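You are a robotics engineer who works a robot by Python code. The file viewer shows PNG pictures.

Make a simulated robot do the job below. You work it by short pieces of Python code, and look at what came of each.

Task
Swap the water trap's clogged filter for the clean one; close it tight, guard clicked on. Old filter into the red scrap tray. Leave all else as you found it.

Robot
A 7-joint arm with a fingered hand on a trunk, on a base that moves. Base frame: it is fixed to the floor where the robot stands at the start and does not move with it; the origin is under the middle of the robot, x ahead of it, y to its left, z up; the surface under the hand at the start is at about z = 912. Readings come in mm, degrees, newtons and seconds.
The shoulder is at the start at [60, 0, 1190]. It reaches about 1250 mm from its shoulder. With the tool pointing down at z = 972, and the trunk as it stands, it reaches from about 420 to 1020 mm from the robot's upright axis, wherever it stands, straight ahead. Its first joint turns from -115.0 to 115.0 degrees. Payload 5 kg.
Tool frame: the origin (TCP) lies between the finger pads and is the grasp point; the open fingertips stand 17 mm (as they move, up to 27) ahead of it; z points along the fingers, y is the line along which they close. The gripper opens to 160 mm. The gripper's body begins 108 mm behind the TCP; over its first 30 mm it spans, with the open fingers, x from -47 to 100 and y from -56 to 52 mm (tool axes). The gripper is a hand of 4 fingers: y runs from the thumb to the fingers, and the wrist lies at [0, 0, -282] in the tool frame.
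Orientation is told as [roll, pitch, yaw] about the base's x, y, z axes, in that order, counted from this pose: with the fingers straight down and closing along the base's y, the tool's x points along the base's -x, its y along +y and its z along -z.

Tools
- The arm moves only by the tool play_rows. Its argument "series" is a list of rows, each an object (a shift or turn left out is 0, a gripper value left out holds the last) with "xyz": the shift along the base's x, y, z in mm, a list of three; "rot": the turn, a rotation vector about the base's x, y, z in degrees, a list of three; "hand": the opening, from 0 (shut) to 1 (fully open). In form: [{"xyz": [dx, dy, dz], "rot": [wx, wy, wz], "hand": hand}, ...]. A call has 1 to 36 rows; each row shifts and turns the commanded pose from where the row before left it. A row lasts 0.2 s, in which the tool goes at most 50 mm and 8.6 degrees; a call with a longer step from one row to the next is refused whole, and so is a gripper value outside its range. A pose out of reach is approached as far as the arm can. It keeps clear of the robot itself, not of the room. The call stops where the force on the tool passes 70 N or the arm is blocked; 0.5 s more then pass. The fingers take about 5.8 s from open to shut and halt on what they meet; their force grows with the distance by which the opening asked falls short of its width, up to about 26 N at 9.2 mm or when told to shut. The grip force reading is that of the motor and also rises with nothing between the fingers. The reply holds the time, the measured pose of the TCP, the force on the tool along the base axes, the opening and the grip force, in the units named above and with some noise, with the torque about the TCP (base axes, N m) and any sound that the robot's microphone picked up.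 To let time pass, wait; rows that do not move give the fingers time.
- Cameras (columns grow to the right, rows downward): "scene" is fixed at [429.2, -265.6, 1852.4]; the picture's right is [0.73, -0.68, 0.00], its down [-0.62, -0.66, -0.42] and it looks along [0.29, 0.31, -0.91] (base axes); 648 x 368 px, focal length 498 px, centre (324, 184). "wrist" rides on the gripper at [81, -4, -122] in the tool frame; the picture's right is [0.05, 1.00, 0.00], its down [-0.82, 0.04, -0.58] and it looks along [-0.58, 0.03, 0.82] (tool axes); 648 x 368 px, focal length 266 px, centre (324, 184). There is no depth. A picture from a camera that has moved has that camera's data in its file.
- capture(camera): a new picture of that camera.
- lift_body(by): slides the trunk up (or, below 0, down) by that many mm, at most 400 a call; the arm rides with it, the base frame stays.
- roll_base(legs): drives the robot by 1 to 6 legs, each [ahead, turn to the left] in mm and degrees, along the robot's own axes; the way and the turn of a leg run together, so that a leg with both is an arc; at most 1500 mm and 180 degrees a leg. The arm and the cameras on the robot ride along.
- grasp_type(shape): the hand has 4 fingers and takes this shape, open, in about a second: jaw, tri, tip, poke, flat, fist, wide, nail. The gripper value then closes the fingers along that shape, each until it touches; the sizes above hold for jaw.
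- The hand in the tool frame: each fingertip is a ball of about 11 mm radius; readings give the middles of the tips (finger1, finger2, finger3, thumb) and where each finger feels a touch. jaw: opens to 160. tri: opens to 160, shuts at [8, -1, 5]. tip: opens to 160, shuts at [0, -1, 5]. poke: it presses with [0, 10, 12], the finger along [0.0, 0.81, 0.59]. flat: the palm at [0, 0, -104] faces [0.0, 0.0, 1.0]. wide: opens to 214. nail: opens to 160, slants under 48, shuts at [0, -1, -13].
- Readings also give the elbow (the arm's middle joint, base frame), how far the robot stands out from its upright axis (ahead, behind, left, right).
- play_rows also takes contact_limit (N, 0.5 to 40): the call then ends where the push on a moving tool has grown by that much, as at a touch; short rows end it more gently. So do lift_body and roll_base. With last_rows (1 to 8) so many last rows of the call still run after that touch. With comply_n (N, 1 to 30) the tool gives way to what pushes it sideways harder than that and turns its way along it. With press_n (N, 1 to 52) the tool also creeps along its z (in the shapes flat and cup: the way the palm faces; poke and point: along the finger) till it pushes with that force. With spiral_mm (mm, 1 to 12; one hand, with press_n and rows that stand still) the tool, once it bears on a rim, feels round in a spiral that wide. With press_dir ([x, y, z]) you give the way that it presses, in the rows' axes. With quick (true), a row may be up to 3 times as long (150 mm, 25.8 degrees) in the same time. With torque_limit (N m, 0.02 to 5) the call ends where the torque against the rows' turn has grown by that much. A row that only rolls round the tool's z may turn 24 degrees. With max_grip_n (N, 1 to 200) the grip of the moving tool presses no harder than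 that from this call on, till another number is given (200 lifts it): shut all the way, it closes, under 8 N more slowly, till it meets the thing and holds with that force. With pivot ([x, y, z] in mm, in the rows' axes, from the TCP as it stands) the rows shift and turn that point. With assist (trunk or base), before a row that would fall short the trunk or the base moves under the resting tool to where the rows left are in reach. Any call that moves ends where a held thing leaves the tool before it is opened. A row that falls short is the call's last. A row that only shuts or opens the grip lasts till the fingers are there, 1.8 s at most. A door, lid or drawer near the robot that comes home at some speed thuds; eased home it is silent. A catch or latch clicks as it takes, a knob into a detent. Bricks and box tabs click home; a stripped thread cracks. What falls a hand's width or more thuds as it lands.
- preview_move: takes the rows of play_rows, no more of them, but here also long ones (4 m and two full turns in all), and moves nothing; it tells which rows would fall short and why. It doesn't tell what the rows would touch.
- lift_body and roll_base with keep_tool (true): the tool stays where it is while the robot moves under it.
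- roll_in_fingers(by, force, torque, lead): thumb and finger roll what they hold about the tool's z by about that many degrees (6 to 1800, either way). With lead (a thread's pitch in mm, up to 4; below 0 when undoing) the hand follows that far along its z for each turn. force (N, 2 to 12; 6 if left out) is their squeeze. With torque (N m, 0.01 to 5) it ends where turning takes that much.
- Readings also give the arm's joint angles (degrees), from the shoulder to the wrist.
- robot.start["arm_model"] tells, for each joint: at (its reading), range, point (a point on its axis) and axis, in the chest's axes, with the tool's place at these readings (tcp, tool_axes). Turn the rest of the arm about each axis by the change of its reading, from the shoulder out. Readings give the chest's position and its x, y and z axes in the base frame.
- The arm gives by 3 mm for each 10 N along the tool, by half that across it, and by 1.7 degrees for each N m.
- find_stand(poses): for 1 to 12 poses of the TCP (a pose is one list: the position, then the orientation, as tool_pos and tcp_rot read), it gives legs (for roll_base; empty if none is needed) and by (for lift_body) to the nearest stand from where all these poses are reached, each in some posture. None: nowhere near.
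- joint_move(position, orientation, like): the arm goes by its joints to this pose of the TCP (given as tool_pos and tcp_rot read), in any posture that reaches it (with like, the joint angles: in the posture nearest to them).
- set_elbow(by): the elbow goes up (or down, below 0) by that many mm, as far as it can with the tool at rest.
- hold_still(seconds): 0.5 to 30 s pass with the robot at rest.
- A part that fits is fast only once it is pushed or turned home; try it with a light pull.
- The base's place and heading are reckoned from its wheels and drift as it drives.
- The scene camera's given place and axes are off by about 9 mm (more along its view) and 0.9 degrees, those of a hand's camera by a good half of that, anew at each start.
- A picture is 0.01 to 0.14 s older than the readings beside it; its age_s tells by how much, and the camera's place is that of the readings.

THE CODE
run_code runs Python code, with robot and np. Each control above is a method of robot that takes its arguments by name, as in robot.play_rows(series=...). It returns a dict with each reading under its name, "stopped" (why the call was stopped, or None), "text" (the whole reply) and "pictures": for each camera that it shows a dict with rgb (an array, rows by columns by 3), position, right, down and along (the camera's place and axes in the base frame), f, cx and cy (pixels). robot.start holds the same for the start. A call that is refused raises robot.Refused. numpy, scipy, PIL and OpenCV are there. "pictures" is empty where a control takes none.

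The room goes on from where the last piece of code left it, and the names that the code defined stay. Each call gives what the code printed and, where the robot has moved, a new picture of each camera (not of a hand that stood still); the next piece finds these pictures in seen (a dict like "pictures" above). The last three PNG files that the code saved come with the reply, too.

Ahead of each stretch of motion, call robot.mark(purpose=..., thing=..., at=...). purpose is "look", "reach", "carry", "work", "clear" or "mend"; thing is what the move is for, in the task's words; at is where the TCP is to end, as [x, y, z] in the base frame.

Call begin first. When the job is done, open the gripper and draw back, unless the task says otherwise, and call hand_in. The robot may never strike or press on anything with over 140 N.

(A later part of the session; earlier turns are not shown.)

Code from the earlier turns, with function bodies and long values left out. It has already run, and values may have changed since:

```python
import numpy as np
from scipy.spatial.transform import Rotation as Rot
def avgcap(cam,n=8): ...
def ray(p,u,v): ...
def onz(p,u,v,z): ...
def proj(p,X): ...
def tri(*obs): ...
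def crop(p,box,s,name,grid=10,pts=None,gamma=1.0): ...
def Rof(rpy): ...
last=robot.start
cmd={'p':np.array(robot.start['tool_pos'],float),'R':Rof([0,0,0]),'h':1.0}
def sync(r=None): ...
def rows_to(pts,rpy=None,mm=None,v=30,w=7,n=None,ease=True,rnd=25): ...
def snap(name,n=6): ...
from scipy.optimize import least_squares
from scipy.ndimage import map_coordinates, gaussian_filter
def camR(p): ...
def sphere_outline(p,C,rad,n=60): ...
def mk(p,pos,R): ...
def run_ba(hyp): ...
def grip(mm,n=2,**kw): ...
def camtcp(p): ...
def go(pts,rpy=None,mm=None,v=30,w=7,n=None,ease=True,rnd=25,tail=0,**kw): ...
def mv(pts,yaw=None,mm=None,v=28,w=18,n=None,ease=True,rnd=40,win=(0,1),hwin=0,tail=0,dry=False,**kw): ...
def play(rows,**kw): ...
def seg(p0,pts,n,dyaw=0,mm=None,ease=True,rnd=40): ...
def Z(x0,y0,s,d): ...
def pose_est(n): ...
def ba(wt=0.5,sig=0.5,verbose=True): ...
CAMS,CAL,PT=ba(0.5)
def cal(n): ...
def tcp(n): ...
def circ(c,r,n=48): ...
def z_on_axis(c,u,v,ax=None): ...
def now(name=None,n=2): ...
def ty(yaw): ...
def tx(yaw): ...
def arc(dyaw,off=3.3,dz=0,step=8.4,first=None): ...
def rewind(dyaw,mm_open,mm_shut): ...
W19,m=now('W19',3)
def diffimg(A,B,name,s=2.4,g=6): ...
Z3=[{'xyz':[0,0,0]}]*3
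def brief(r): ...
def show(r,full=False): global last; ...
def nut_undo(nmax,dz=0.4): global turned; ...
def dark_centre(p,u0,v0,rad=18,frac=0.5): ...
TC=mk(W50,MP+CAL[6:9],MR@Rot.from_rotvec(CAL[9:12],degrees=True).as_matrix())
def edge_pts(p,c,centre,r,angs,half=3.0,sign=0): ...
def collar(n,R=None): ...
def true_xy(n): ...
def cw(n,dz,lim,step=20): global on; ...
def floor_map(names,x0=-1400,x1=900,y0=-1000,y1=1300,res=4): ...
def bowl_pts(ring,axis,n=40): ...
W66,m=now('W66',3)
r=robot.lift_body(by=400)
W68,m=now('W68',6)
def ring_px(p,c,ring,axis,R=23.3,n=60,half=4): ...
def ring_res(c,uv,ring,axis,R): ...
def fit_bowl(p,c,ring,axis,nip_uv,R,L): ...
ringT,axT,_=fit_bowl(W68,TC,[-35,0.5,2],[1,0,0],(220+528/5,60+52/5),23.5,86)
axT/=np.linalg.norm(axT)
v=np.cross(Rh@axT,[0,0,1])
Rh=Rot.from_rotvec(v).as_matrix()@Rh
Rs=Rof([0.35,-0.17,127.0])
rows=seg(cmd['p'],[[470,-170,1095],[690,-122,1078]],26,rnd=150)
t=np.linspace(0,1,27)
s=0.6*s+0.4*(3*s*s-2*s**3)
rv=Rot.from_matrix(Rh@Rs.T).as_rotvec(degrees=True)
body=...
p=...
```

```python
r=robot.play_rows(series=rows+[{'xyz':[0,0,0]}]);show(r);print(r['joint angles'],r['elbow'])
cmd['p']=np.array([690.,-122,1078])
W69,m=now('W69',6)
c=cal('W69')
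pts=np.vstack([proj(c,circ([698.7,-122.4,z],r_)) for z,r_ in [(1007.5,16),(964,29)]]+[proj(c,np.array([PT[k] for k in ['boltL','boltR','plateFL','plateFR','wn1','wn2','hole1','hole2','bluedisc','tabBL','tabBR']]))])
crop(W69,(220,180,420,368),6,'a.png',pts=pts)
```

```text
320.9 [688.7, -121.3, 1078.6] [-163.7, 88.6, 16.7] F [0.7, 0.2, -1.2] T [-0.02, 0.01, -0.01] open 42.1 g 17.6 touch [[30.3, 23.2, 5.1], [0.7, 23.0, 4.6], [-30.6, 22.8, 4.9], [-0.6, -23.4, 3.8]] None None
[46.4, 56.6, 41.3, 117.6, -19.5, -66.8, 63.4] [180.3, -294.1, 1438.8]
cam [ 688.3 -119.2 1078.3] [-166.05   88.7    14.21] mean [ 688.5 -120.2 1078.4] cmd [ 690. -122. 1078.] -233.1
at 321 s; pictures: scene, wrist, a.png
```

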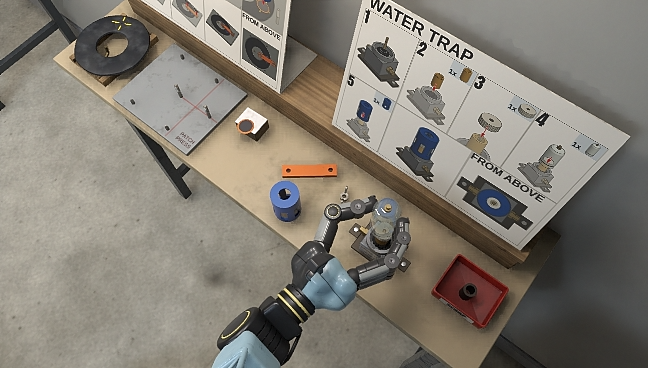

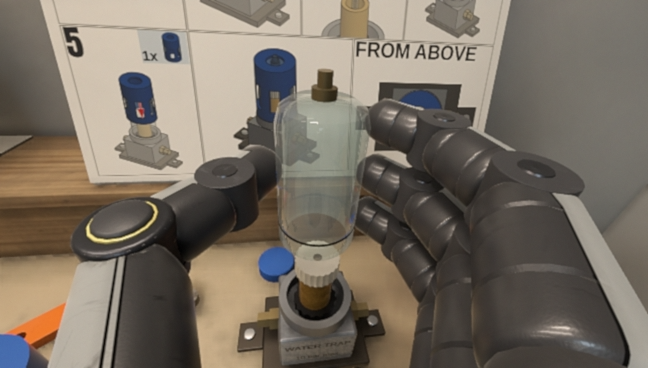

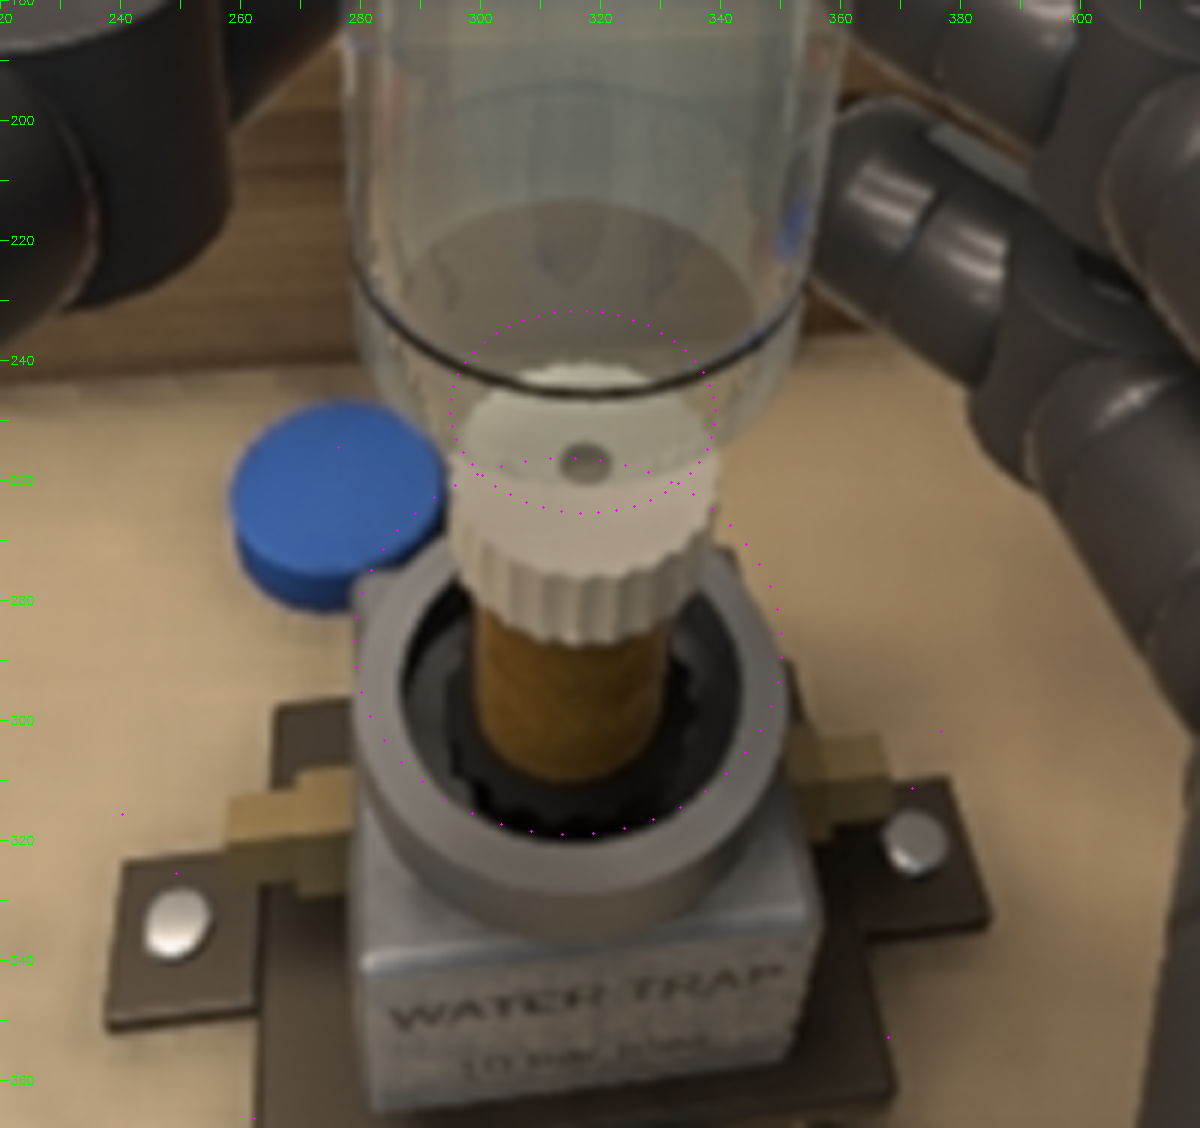

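```python
PT['nuttop']=np.array([698.8,-122.4,1007.2])
def shift_fit(n,obs):
    c=cal(n)
    s=least_squares(lambda d:np.concatenate([proj(c,PT[k]+d)-uv for k,uv in obs.items()]),[0,0,0],loss='soft_l1',f_scale=0.5)
    print('shift',s.x.round(2),'res',s.fun.round(1));return s.x
d=shift_fit('W69',Z(220,180,6,{'boltL':(177,922),'boltR':(916,841),'nuttop':(586,463),'bodyFL':(359,962),'bodyFR':(822,913),'tabFL':(105,1024),'tabBL':(123,862),'tabFR':(992,918),'tabBR':(947,777),'bluedisc':(339,487)}))
ringT2,axT2,_=fit_bowl(W69,TC,ringT,axT,(220+528/5,60+52/5),23.5,86);print(ringT,ringT2,axT2)
a,b,Rt=pose_est('W69');print('ring',tcp('W69')+Rt@ringT,'axis',Rt@axT)
c=cal('W69')
pts=np.vstack([proj(c,circ(np.array([698.7,-122.4,z])+d,r_)) for z,r_ in [(1007.2,16),(964,29),(964,23.3)]])
crop(W69,(260,220,380,340),8,'a.png',pts=pts)
```

```text
shift [-4.9  -0.78 -4.35] res [-0.  -0.   0.2 -1.3  0.2 -0.1  0.5  1.  -2.1  1.7  0.   0.1 -0.1 -0.2 -0.4  0.1 -0.1 -0.5  0.2 -0.5]
[-34.36218733   0.74920536   1.04867875] [-34.35745559   0.78154172   1.01765483] [ 0.9998356  -0.00339319  0.01781195]
ring [ 690.30655407 -120.80334794 1044.11559855] axis [-0.00198099 -0.00247163  0.99999498]
at 321 s; pictures: a.png
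```

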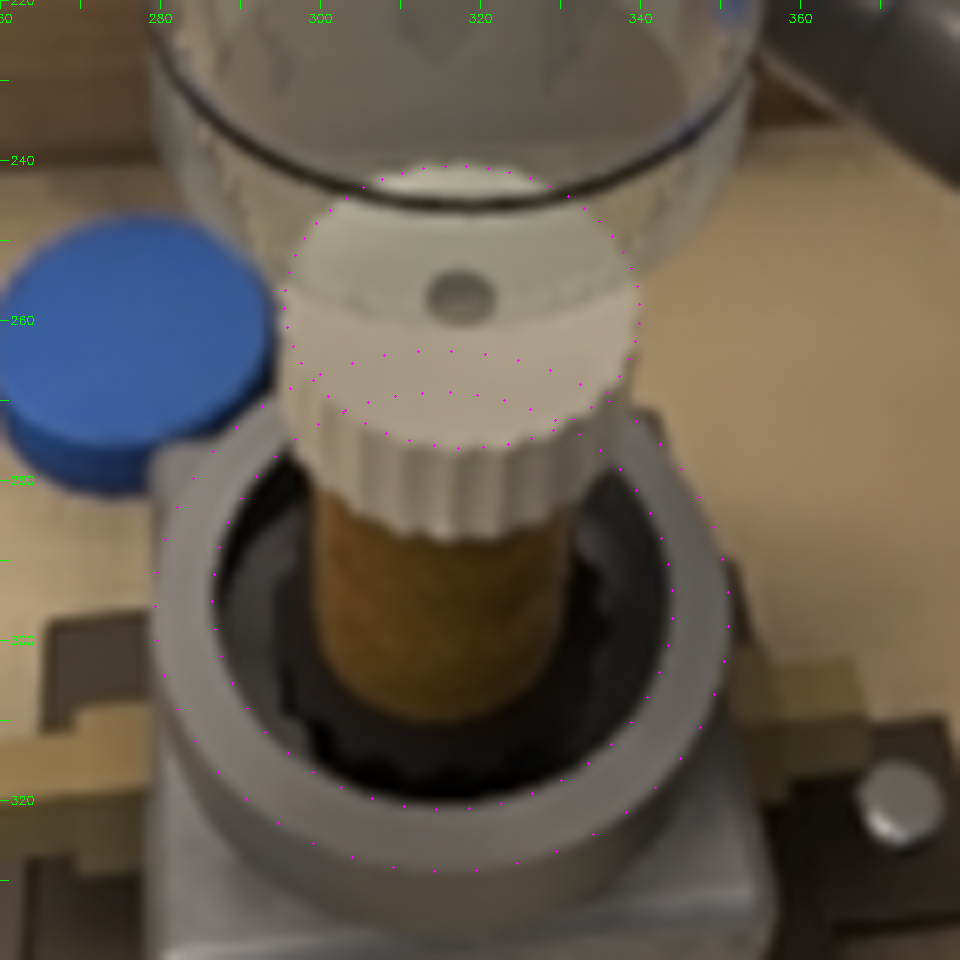

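```python
robot.mark(purpose='carry',thing='bowl',at=[692,-122.6,1002])
mv([cmd['p']+[3.5,-2.4,-10],cmd['p']+[3.5,-2.4,-24]],n=5,rnd=5)
r=mv(cmd['p']+[0,0,-44],n=10,ease=False,contact_limit=3,tail=1)
W70,m=now('W70',6)
c=cal('W70')
pts=np.vstack([proj(c,circ(np.array([698.7,-122.4,z])+d,r_)) for z,r_ in [(1007.2,16),(964.4,29),(964.4,23.3)]])
crop(W70,(230,160,410,310),7,'a.png',pts=pts)
a,b,Rt=pose_est('W70');print('ring',tcp('W70')+Rt@ringT,'axis',Rt@axT)
```

```text
322.4 [692.0, -123.7, 1053.2] [-161.7, 88.8, 18.6] F [0.9, -0.5, -0.4] T [0.02, 0.0, -0.01] open 42.1 g 18.4 touch [[30.3, 23.3, 5.4], [-0.8, 23.4, 4.0], [-29.9, 23.0, 3.2], [-0.2, -22.8, 3.8]] None None
324.8 [692.0, -122.4, 1009.0] [-163.0, 88.8, 17.2] F [0.0, -0.4, 0.1] T [-0.01, -0.02, 0.01] open 42.1 g 18.2 touch [[29.6, 23.5, 4.8], [-0.1, 22.8, 4.7], [-29.9, 23.6, 3.6], [-0.2, -23.1, 4.0]] None None
cam [ 691.6 -122.1 1008.6] [-160.7    88.78   19.52] mean [ 691.8 -122.2 1008.8] cmd [ 693.5 -124.4 1010. ] -233.1
ring [ 693.54185584 -122.75049981  974.46144452] axis [-0.00011021 -0.00404734  0.9999918 ]
at 325 s; pictures: scene, wrist, a.png
```

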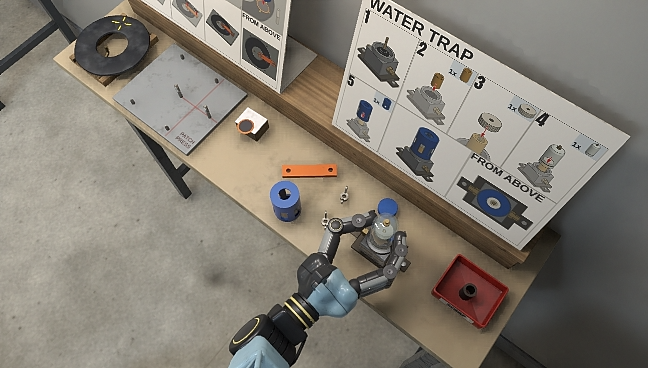

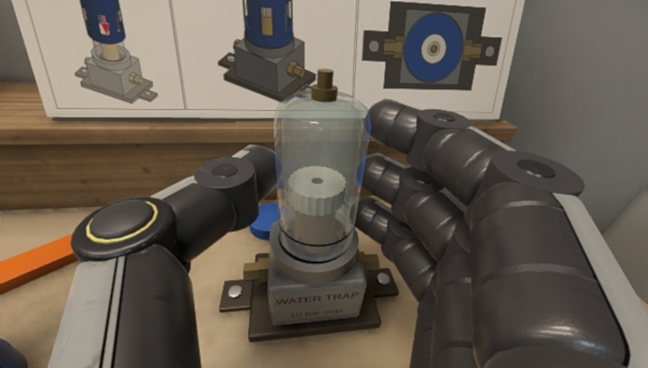

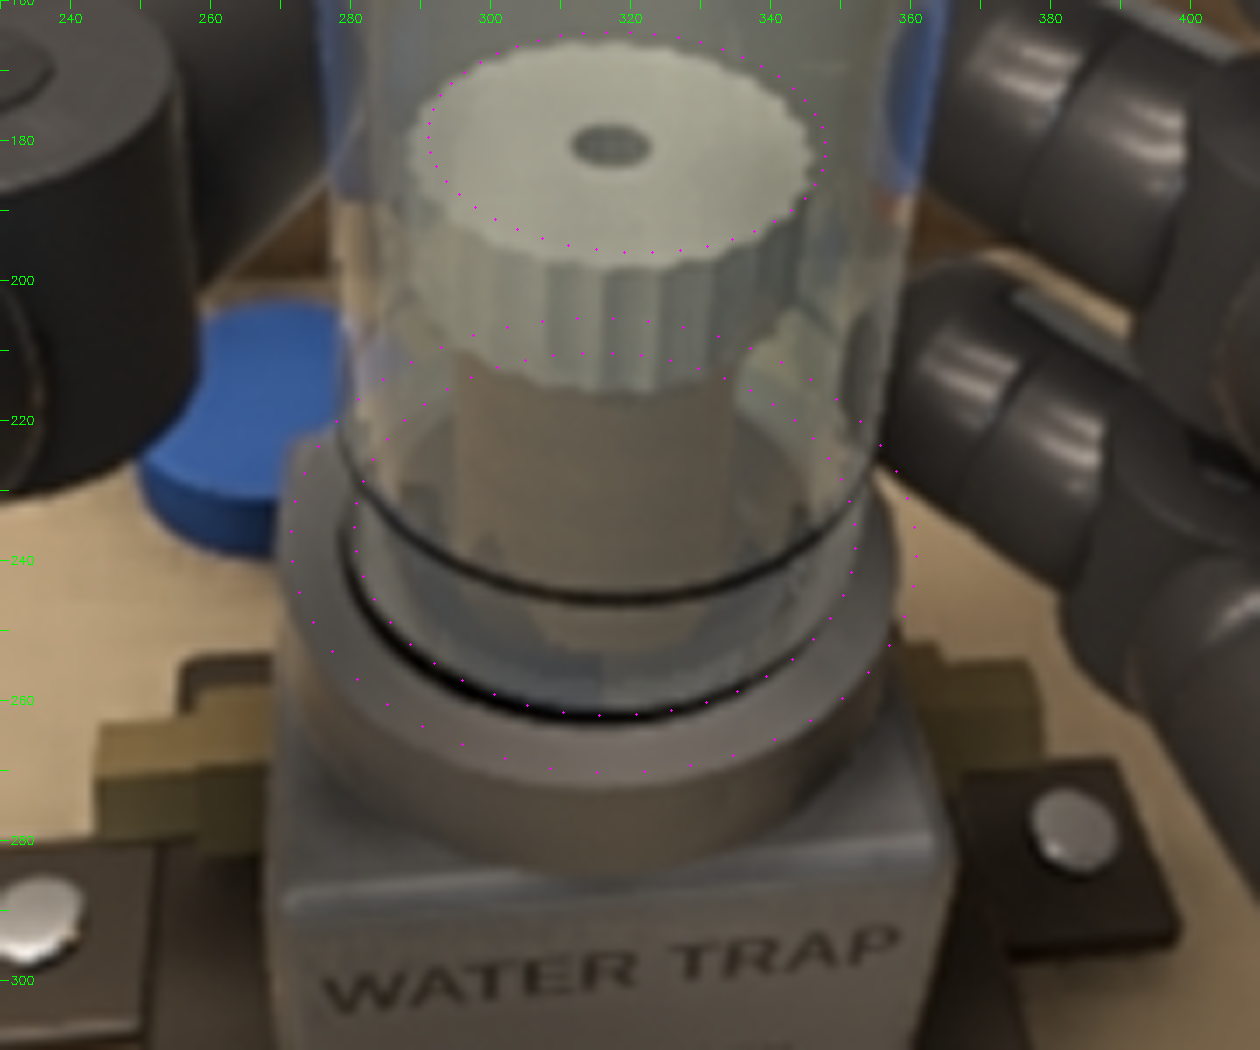

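```python
d2=shift_fit('W70',Z(230,160,7,{'boltL':(36,922),'boltR':(1074,829),'nuttop':(611,146),'bodyFL':(283,907),'bodyFR':(957,840),'tabFR':(1180,926),'tabBR':(1115,759)}))
e=np.array([698.8,-122.4,0])+d2-(tcp('W70')+Rt@ringT);e[2]=0;print('corr',e)
assert np.linalg.norm(e)<2.5
play([{'xyz':[float(e[0]),float(e[1]),-0.5]}])
r=mv(cmd['p']+[0,0,-12],n=10,ease=False,contact_limit=3)
W71,m=now('W71',6)
crop(W71,(230,160,410,310),7,'a.png')
a,b,Rt=pose_est('W71');print('ring',tcp('W71')+Rt@ringT,'axis',Rt@axT)
```

```text
shift [-5.41  0.2  -5.45] res [-0.  -0.4  0.6 -2.1  0.6  0.  -0.1  0.2 -2.1  2.7  0.1  0.3 -0.3 -1.1]
corr [-0.14875118  0.54905268  0.        ]
325.1 [691.9, -122.5, 1008.9] [-162.0, 88.8, 18.3] F [0.1, -0.2, -0.6] T [0.01, 0.0, -0.02] open 42.1 g 18.2 touch [[29.3, 22.9, 5.0], [0.3, 23.1, 3.8], [-30.3, 22.7, 4.0], [-0.6, -23.0, 3.7]] None None
327.1 [693.0, -121.2, 1003.9] [-165.0, 88.8, 15.2] F [1.0, -0.1, 2.1] T [0.0, 0.04, -0.01] open 41.7 g 17.5 touch [[30.0, 23.0, 5.5], [0.5, 23.0, 3.0], [-30.4, 22.8, 3.8], [-0.5, -23.7, 4.0]] None stopped in row 7: the force on the tool changed by as much as was asked; the commanded pose now lies on the row's line, as far along as the tool got
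cam [ 691.  -122.1 1003.8] [-166.25   88.78   13.99] mean [ 692.  -121.6 1003.8] cmd [ 693.4 -123.9 1003.9] -233.1
ring [ 693.76432368 -122.21732044  969.5136306 ] axis [-0.00075864 -0.00208534  0.99999754]
at 327 s; pictures: scene, wrist, a.png
```

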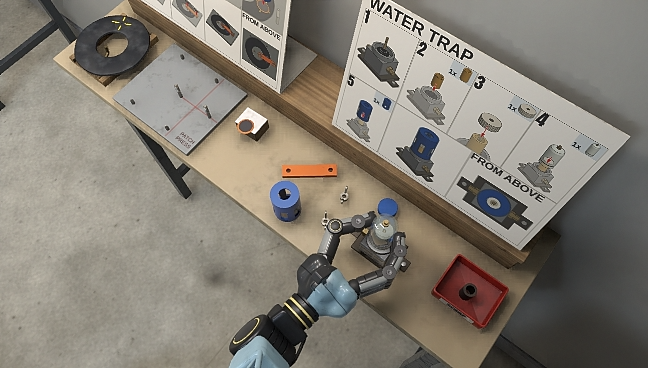

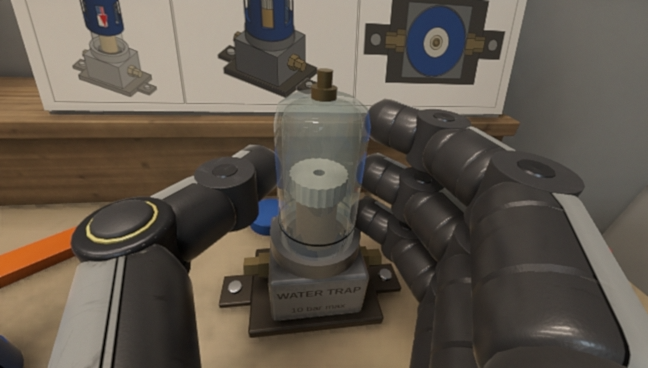

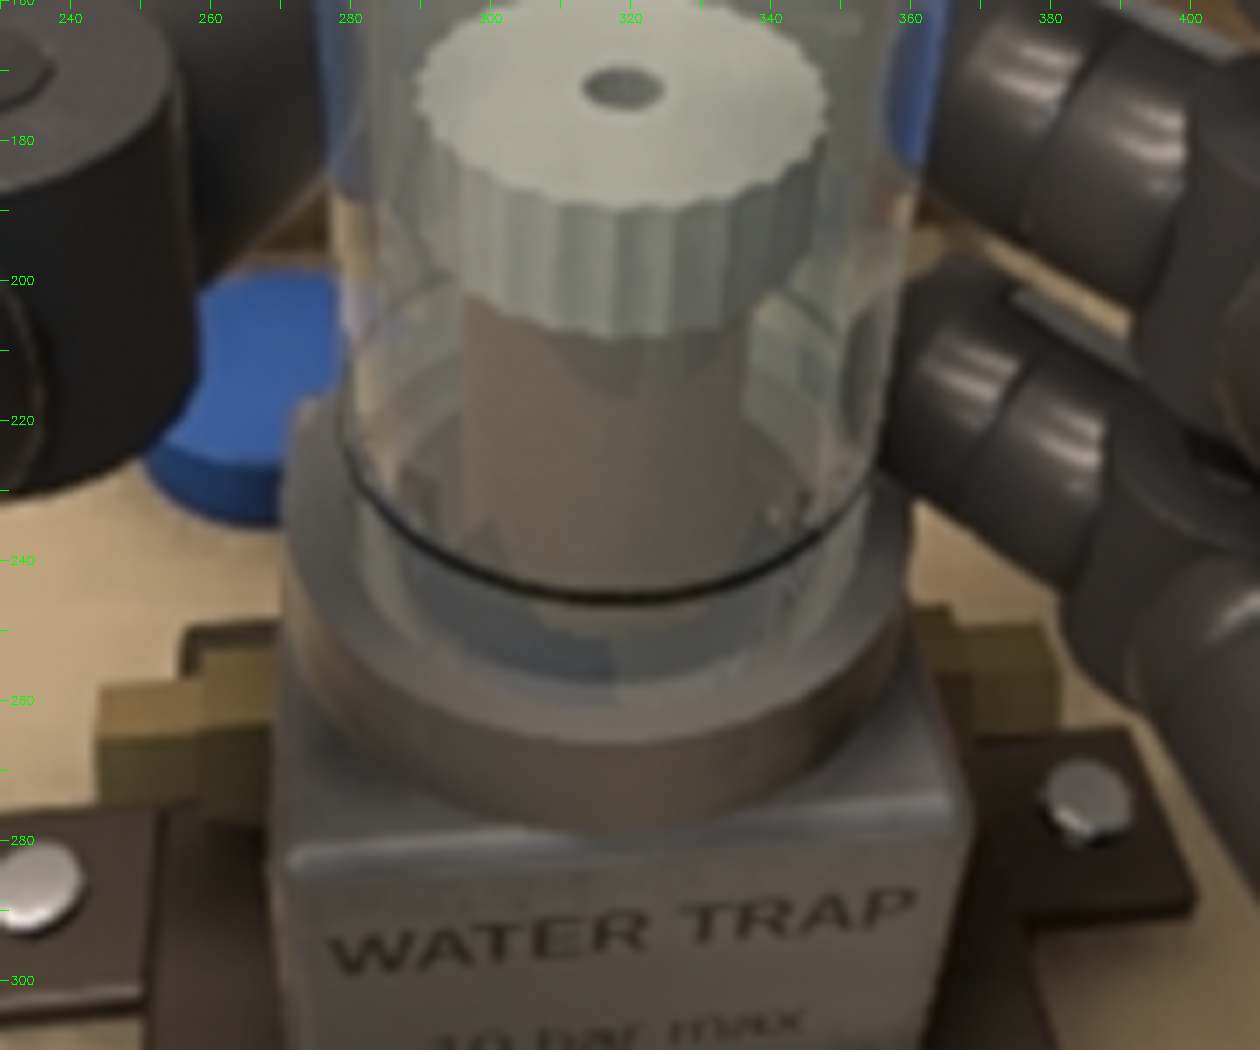

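```python
robot.mark(purpose='clear',thing='bowl',at=[693,-123,1070])
r=robot.play_rows(series=[{'hand':68/160}]);show(r)
W72,m=now('W72',4)
crop(W72,(230,50,410,310),4.5,'a.png')
Rnow=pose_est('W72')[2]
rv=Rot.from_matrix(Rof([0,0,-180])@Rnow.T).as_rotvec(degrees=True);print(rv)
rowsA=seg(cmd['p'],cmd['p']+[0,0,60],5,ease=False)
rowsB=seg(cmd['p']+[0,0,60],[695,-123,1108],12,ease=False)
for x in rowsB: x['rot']=[float(a) for a in rv/12]
rowsC=[{'rot':[0,0,22.]}]*10
rowsD=seg([695,-123,1108],[697.5,-122.5,1080],7,dyaw=57,ease=False)
rows=rowsA+rowsB+rowsC+rowsD+[{'xyz':[0,0,0]}]
print(robot.preview_move(series=rows)['text'])
```

```text
328.4 [692.9, -121.2, 1003.5] [-161.4, 88.8, 18.9] F [0.26, -0.2, 0.62] T [0.01, 0.02, 0.0] open 66.7 g 0.2 touch None None None
cam [ 690.9 -122.1 1003.4] [-162.63   88.76   17.61] mean [ 691.9 -121.6 1003.4] cmd [ 693.4 -123.9 1003.9] -233.1
[-0.47643203 91.18485068  0.11194885]
every row is in reach
fingertips at the last pose, as now bent (base frame): [[656.0, -156.0, 1075.0], [652.0, -126.0, 1075.0], [648.0, -96.0, 1075.0], [741.0, -115.0, 1076.0]]
at 328 s; pictures: scene, wrist, a.png
```

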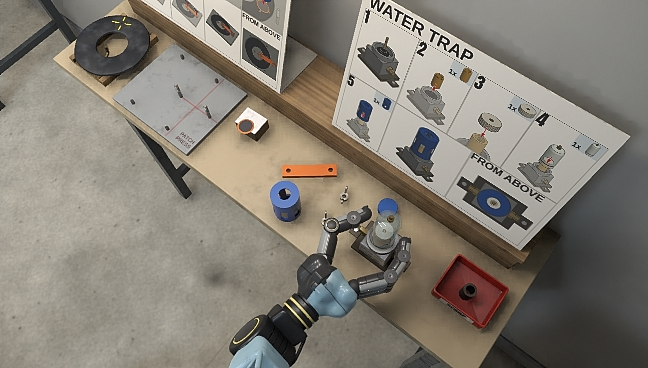

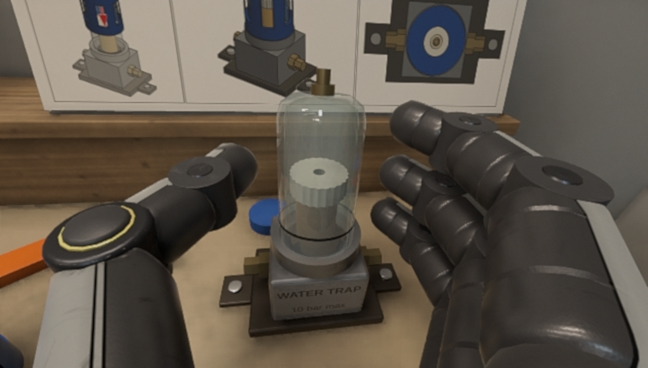

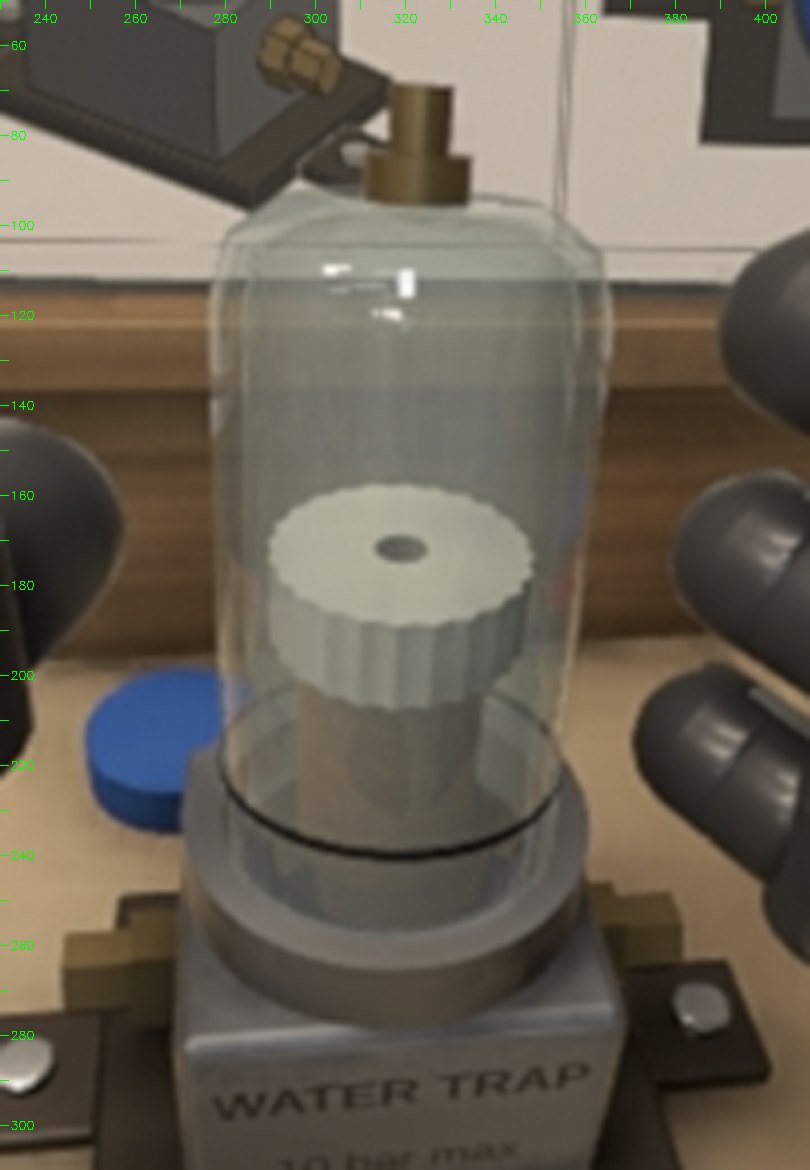

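```python
c=cal('W72')
ring72,ax72,co=fit_bowl(W72,TC,[-33.5,0.5,3.5],[1,0,0.09],(230+423/4.5,50+86/4.5),23.5,86)
Rt=pose_est('W72')[2];print(ring72,ax72,co,tcp('W72')+Rt@ring72,Rt@ax72)
robot.mark(purpose='reach',thing='bowl',at=[700,-122,1028])
r=robot.play_rows(series=rows);show(r);print(r['joint angles'],r["joints allow a turn about the tool's z of"])
cmd['p']=np.array([697.5,-122.5,1080]);cmd['yaw']=97
W73,m=now('W73',8)
crop(W73,(260,10,390,180),7,'a.png')
```

```text
[-30.35773767   0.90446635  -0.78348298] [ 0.9941182  -0.01565579  0.10716295] 2.9324528300574766 [ 691.74799365 -122.3583935   973.07732784] [0.08652334 0.00955908 0.99620396]
336.6 [696.5, -122.1, 1079.8] [0.3, 0.0, 96.9] F [-0.2, -0.3, -0.4] T [0.04, 0.01, -0.01] open 67.1 g 0.0 touch None None None
[32.5, 58.0, 52.7, 63.3, -43.7, 77.6, -172.6] [360.0, 0.0]
cam [ 696.7 -120.  1081.6] [ 0.24 -0.06 96.74] mean [ 696.6 -121.  1080.7] cmd [ 697.5 -122.5 1080. ] 97
at 337 s; pictures: scene, wrist, a.png
```

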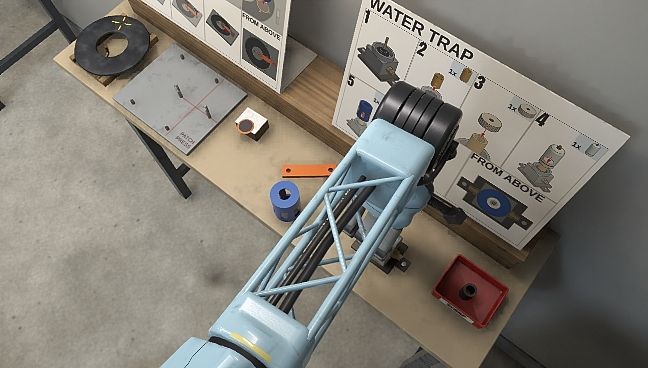

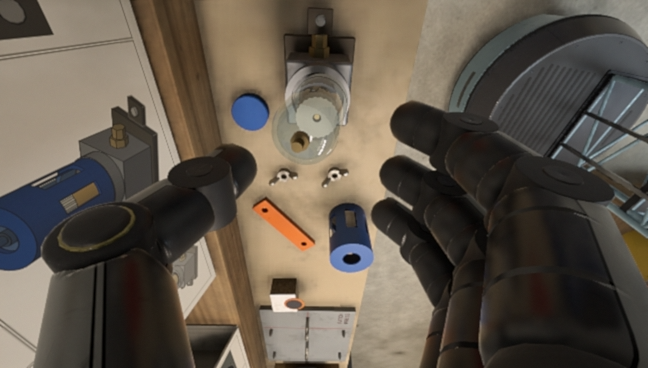

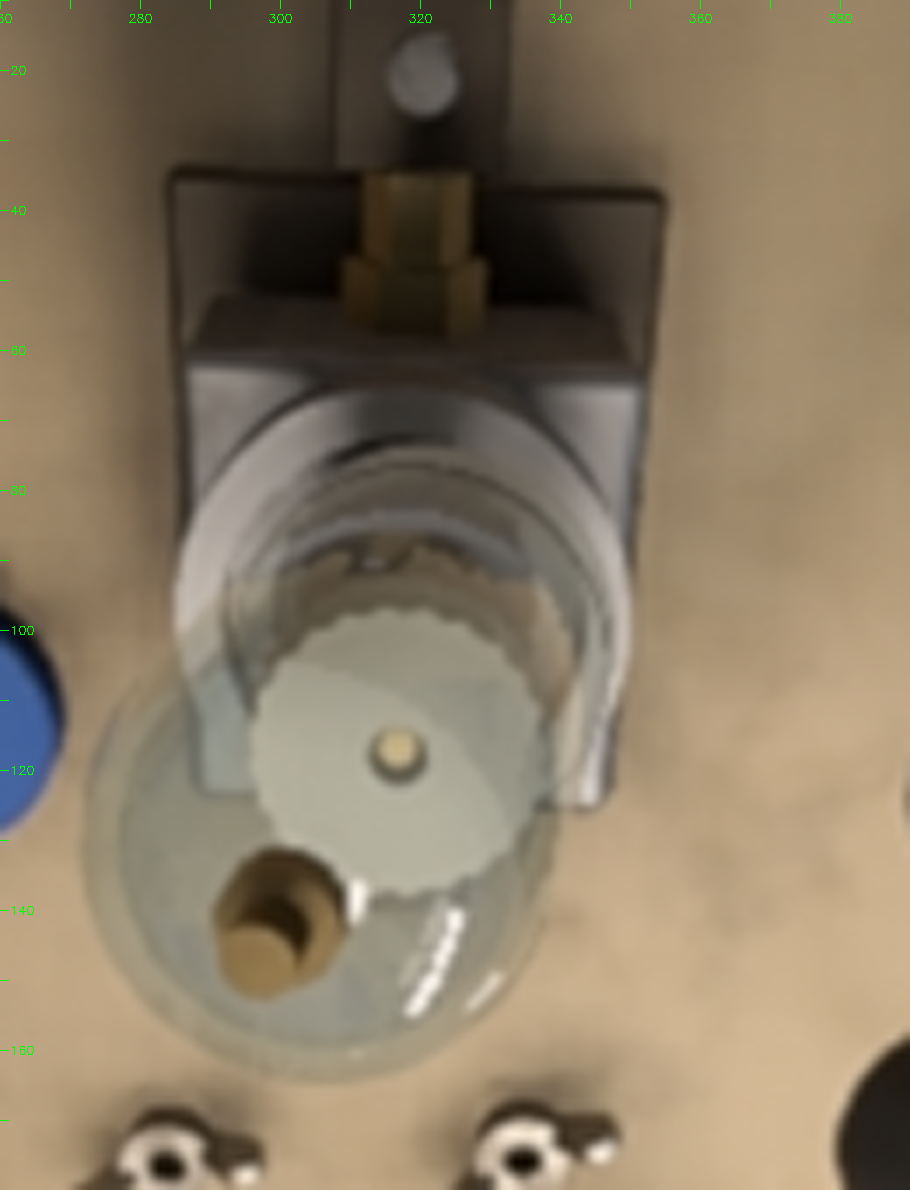

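```python
d73=shift_fit('W73',Z(260,10,7,{'boltR':(423,77),'nuttop':(399,756),'wn1':(167,1166),'wn2':(523,1161),'plateFR':(666,193),'bodyFR':(648,382)}))
d72=shift_fit('W72',Z(230,160,7,{'boltL':(36,887),'boltR':(1087,797),'nuttop':(623,87),'bodyFL':(288,866),'bodyFR':(962,798),'tabFR':(1196,892),'tabBR':(1130,728)}))
c73=mk(W73,cal('W73')['position']-d73,camR(cal('W73')));c72=mk(W72,cal('W72')['position']-d72,camR(cal('W72')))
n73=(260+258/7,10+961/7);n72=(230+423/4.5,50+86/4.5)
nip,e=tri((c73,*n73),(c72,*n72));print(nip,e)
ring=np.array([698.5,-122.4,975.]);axis=(nip-ring)/np.linalg.norm(nip-ring)
u72=np.array([(230+u/4.5,50+v/4.5) for u,v in [(221,760),(240,802),(300,841),(400,857),(480,843),(540,804),(562,765),(550,722),(525,692),(245,708),(270,688)]])
u73=np.array([(260+u/7,10+v/7) for u,v in [(405,460),(470,473),(520,502),(560,555),(581,620),(578,680),(330,474)]])
def f(x):
    ax=x[3:6]/np.linalg.norm(x[3:6]);return np.r_[ring_res(c72,u72,x[:3],ax,x[6]),ring_res(c73,u73,x[:3],ax,x[6]),2*(proj(c72,x[:3]+x[7]*ax)-n72),2*(proj(c73,x[:3]+x[7]*ax)-n73),np.linalg.norm(x[3:6])-1]
s=least_squares(f,np.r_[ring,axis,23.5,86]);print(s.x.round(3),s.fun.round(1))
ringW=s.x[:3];axW=s.x[3:6]/np.linalg.norm(s.x[3:6]);RR,LL=s.x[6:]
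crop(W73,(260,50,370,175),8,'a.png',pts=proj(c73,bowl_pts(ringW,axW)))
crop(W72,(250,55,390,285),5,'b.png',pts=proj(c72,bowl_pts(ringW,axW)))
```

```text
shift [ 0.28 -0.24  1.28] res [ 0.3 -0.1 -0.2 -0.1  0.5  0.3  0.1  0.  -0.2 -0.1 -0.2  0.1]
shift [-5.01  0.11 -5.35] res [-0.  -0.1  0.7 -2.1  0.6  0.1 -0.1 -0.1 -0.5  2.8  0.   0.8 -0.4 -1. ]
[ 710.01656562 -122.13703305 1058.5866498 ] [0.2, 0.2]
[ 699.602 -122.43   974.914    0.122    0.005    0.992   23.422   84.351] [ 0.2  0.9  1.1  0.6  0.1 -0.7  0.2  0.8  2.1 -0.8 -0.5 -1.  -0.3  0.2 -0.1 -0.4 -0.9 -1.7  0.3  0.4  0.1  1.2  0. ]
at 337 s; pictures: a.png, b.png
```

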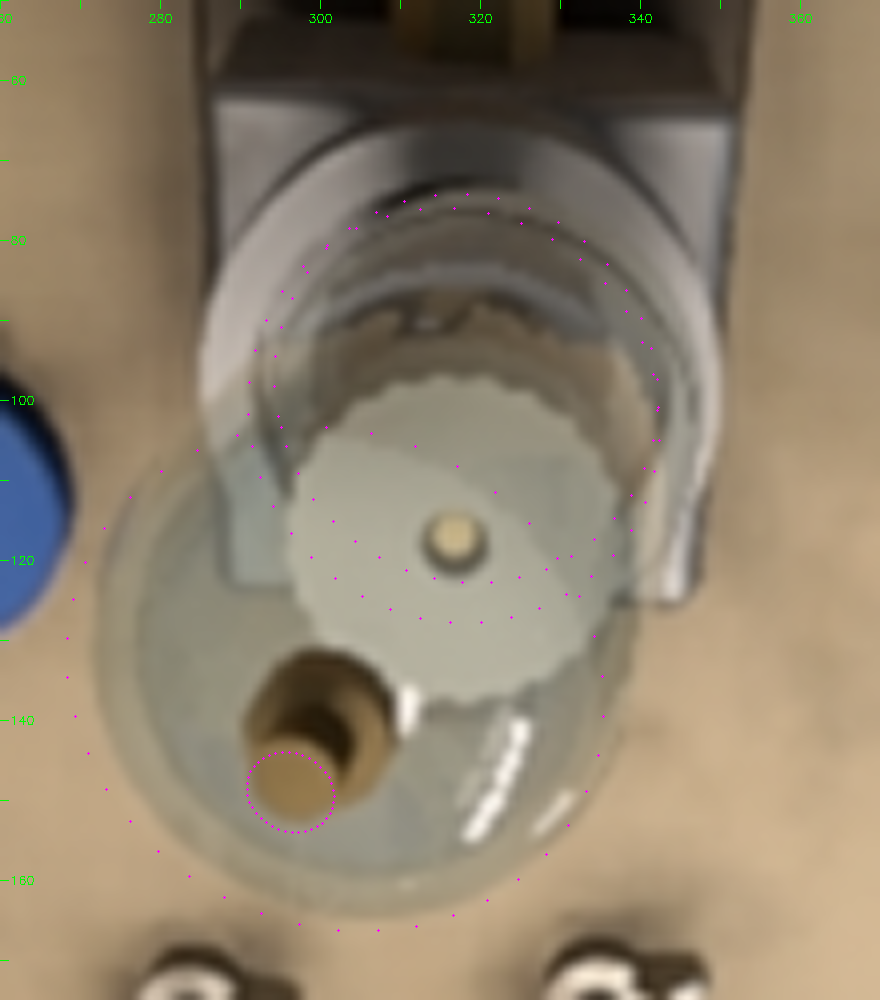

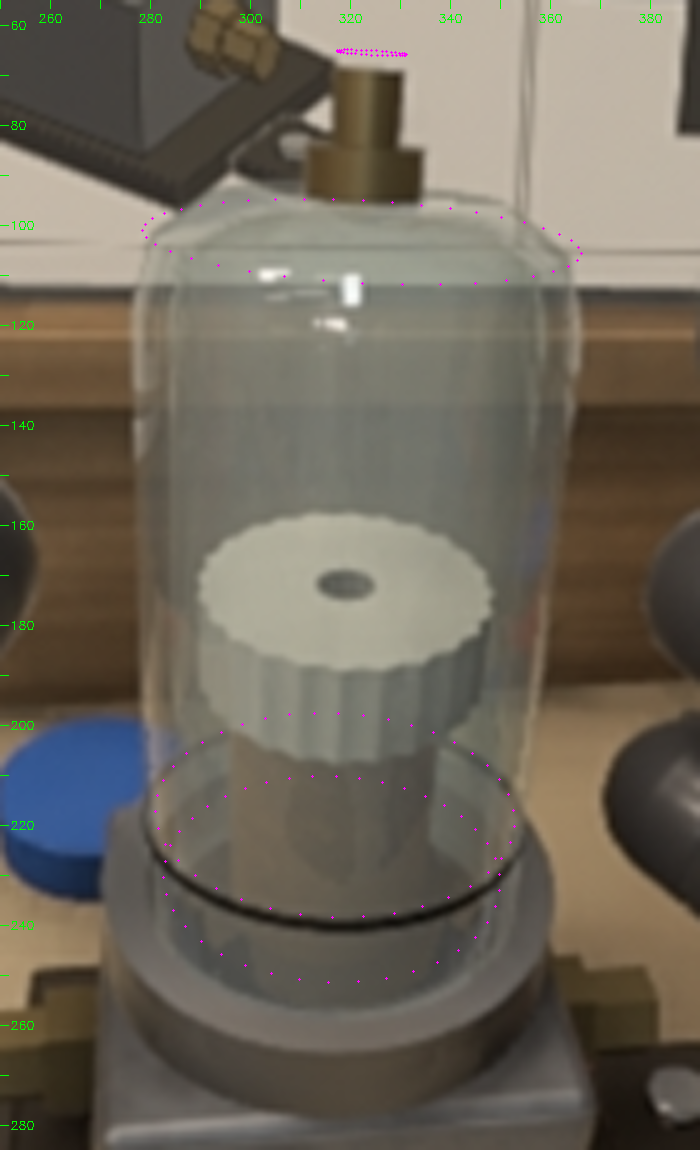

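```python
ringW=np.array([698.5,-122.4,974.9])+d73;nipW=nip+d73;axW=(nipW-ringW)/np.linalg.norm(nipW-ringW)
tilt=np.cross([0,0,1],axW);tilt=tilt/np.linalg.norm(tilt)*np.degrees(np.arccos(axW[2]));print(tilt)
Rg=Rot.from_rotvec(tilt,degrees=True).as_matrix()@Rof([0,0,87])
tg=nipW-29*axW-3.3*Rg[:,1];print(tg)
off=cmd['p']-tcp('W73');print(off)
Rnow=pose_est('W73')[2];rv=Rot.from_matrix(Rg@Rnow.T).as_rotvec(degrees=True)
A=seg(cmd['p'],tg+off+axW*36,4,ease=False)
for x in A: x['rot']=[float(a) for a in rv/4]
B=seg(tg+off+axW*36,tg+off,5)
r=robot.play_rows(series=A+B+[{'xyz':[0,0,0]}]);show(r);cmd['p']=tg+off;cmd['yaw']=87
W74,m=now('W74',5)
crop(W74,(220,60,440,250),5,'a.png',pts=[(220+532/5,60+717/5),(220+530/5,60+183/5),(220+528/5,60+772/5),(220+317/5,60+560/5),(220+747/5,60+560/5)])
```

```text
[-0.17891506  7.83553614  0.        ]
[ 709.60704455 -122.6373757  1030.69250253]
[ 0.9  -1.45 -0.7 ]
338.7 [708.9, -122.5, 1030.5] [7.5, 0.3, 87.6] F [-0.1, 0.4, -1.0] T [-0.05, -0.03, -0.04] open 67.1 g 0.0 touch None None None
cam [ 710.  -121.4 1030.8] [ 7.4   0.45 87.6 ] mean [ 709.4 -122.  1030.6] cmd [ 710.5 -124.1 1030. ] 87
at 339 s; pictures: scene, wrist, a.png
```

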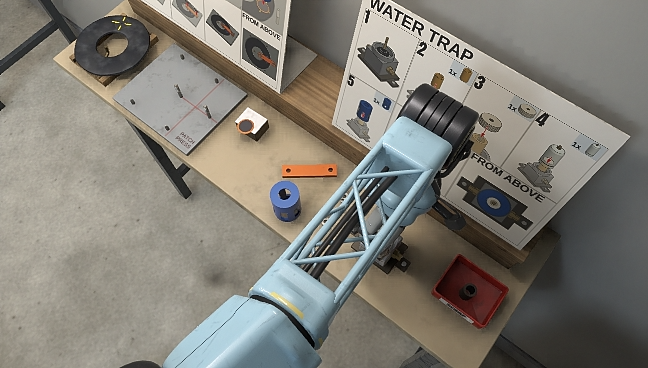

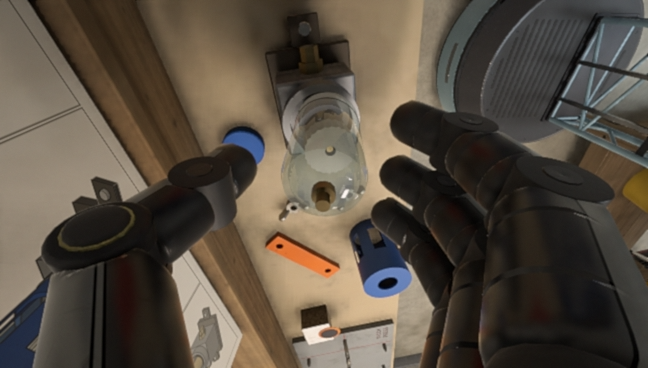

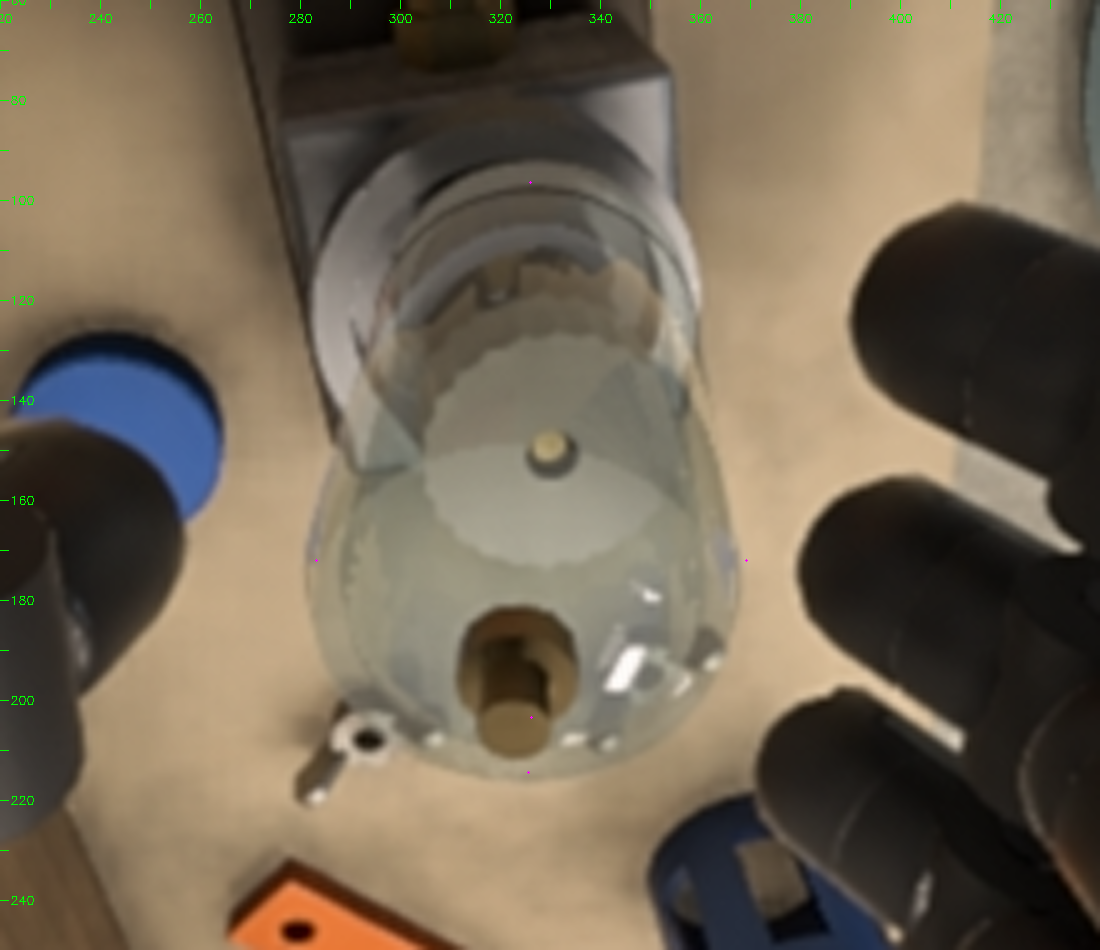

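```python
r=robot.play_rows(series=[{'xyz':[0.8,0.3,0]},{'hand':30/160}]+Z3,max_grip_n=200);show(r);cmd['p']+=[0.8,0.3,0]
W75,m=now('W75',5)
crop(W75,(260,80,390,230),7,'a.png')
crop(W19,(260,80,390,230),7,'b.png')
```

```text
340.8 [711.0, -120.8, 1029.6] [7.5, 0.3, 87.6] F [-0.19, -0.07, 0.14] T [0.0, -0.01, 0.01] open 33.3 g 16.2 touch [[20.8, 16.2, 3.4], [-0.2, 29.9, 6.4], None, [2.8, -15.6, 3.2]] None None
cam [ 710.6 -121.2 1030.2] [ 7.5   0.43 87.6 ] mean [ 710.8 -121.  1029.9] cmd [ 711.3 -123.8 1030. ] 87
at 341 s; pictures: scene, wrist, a.png, b.png
```

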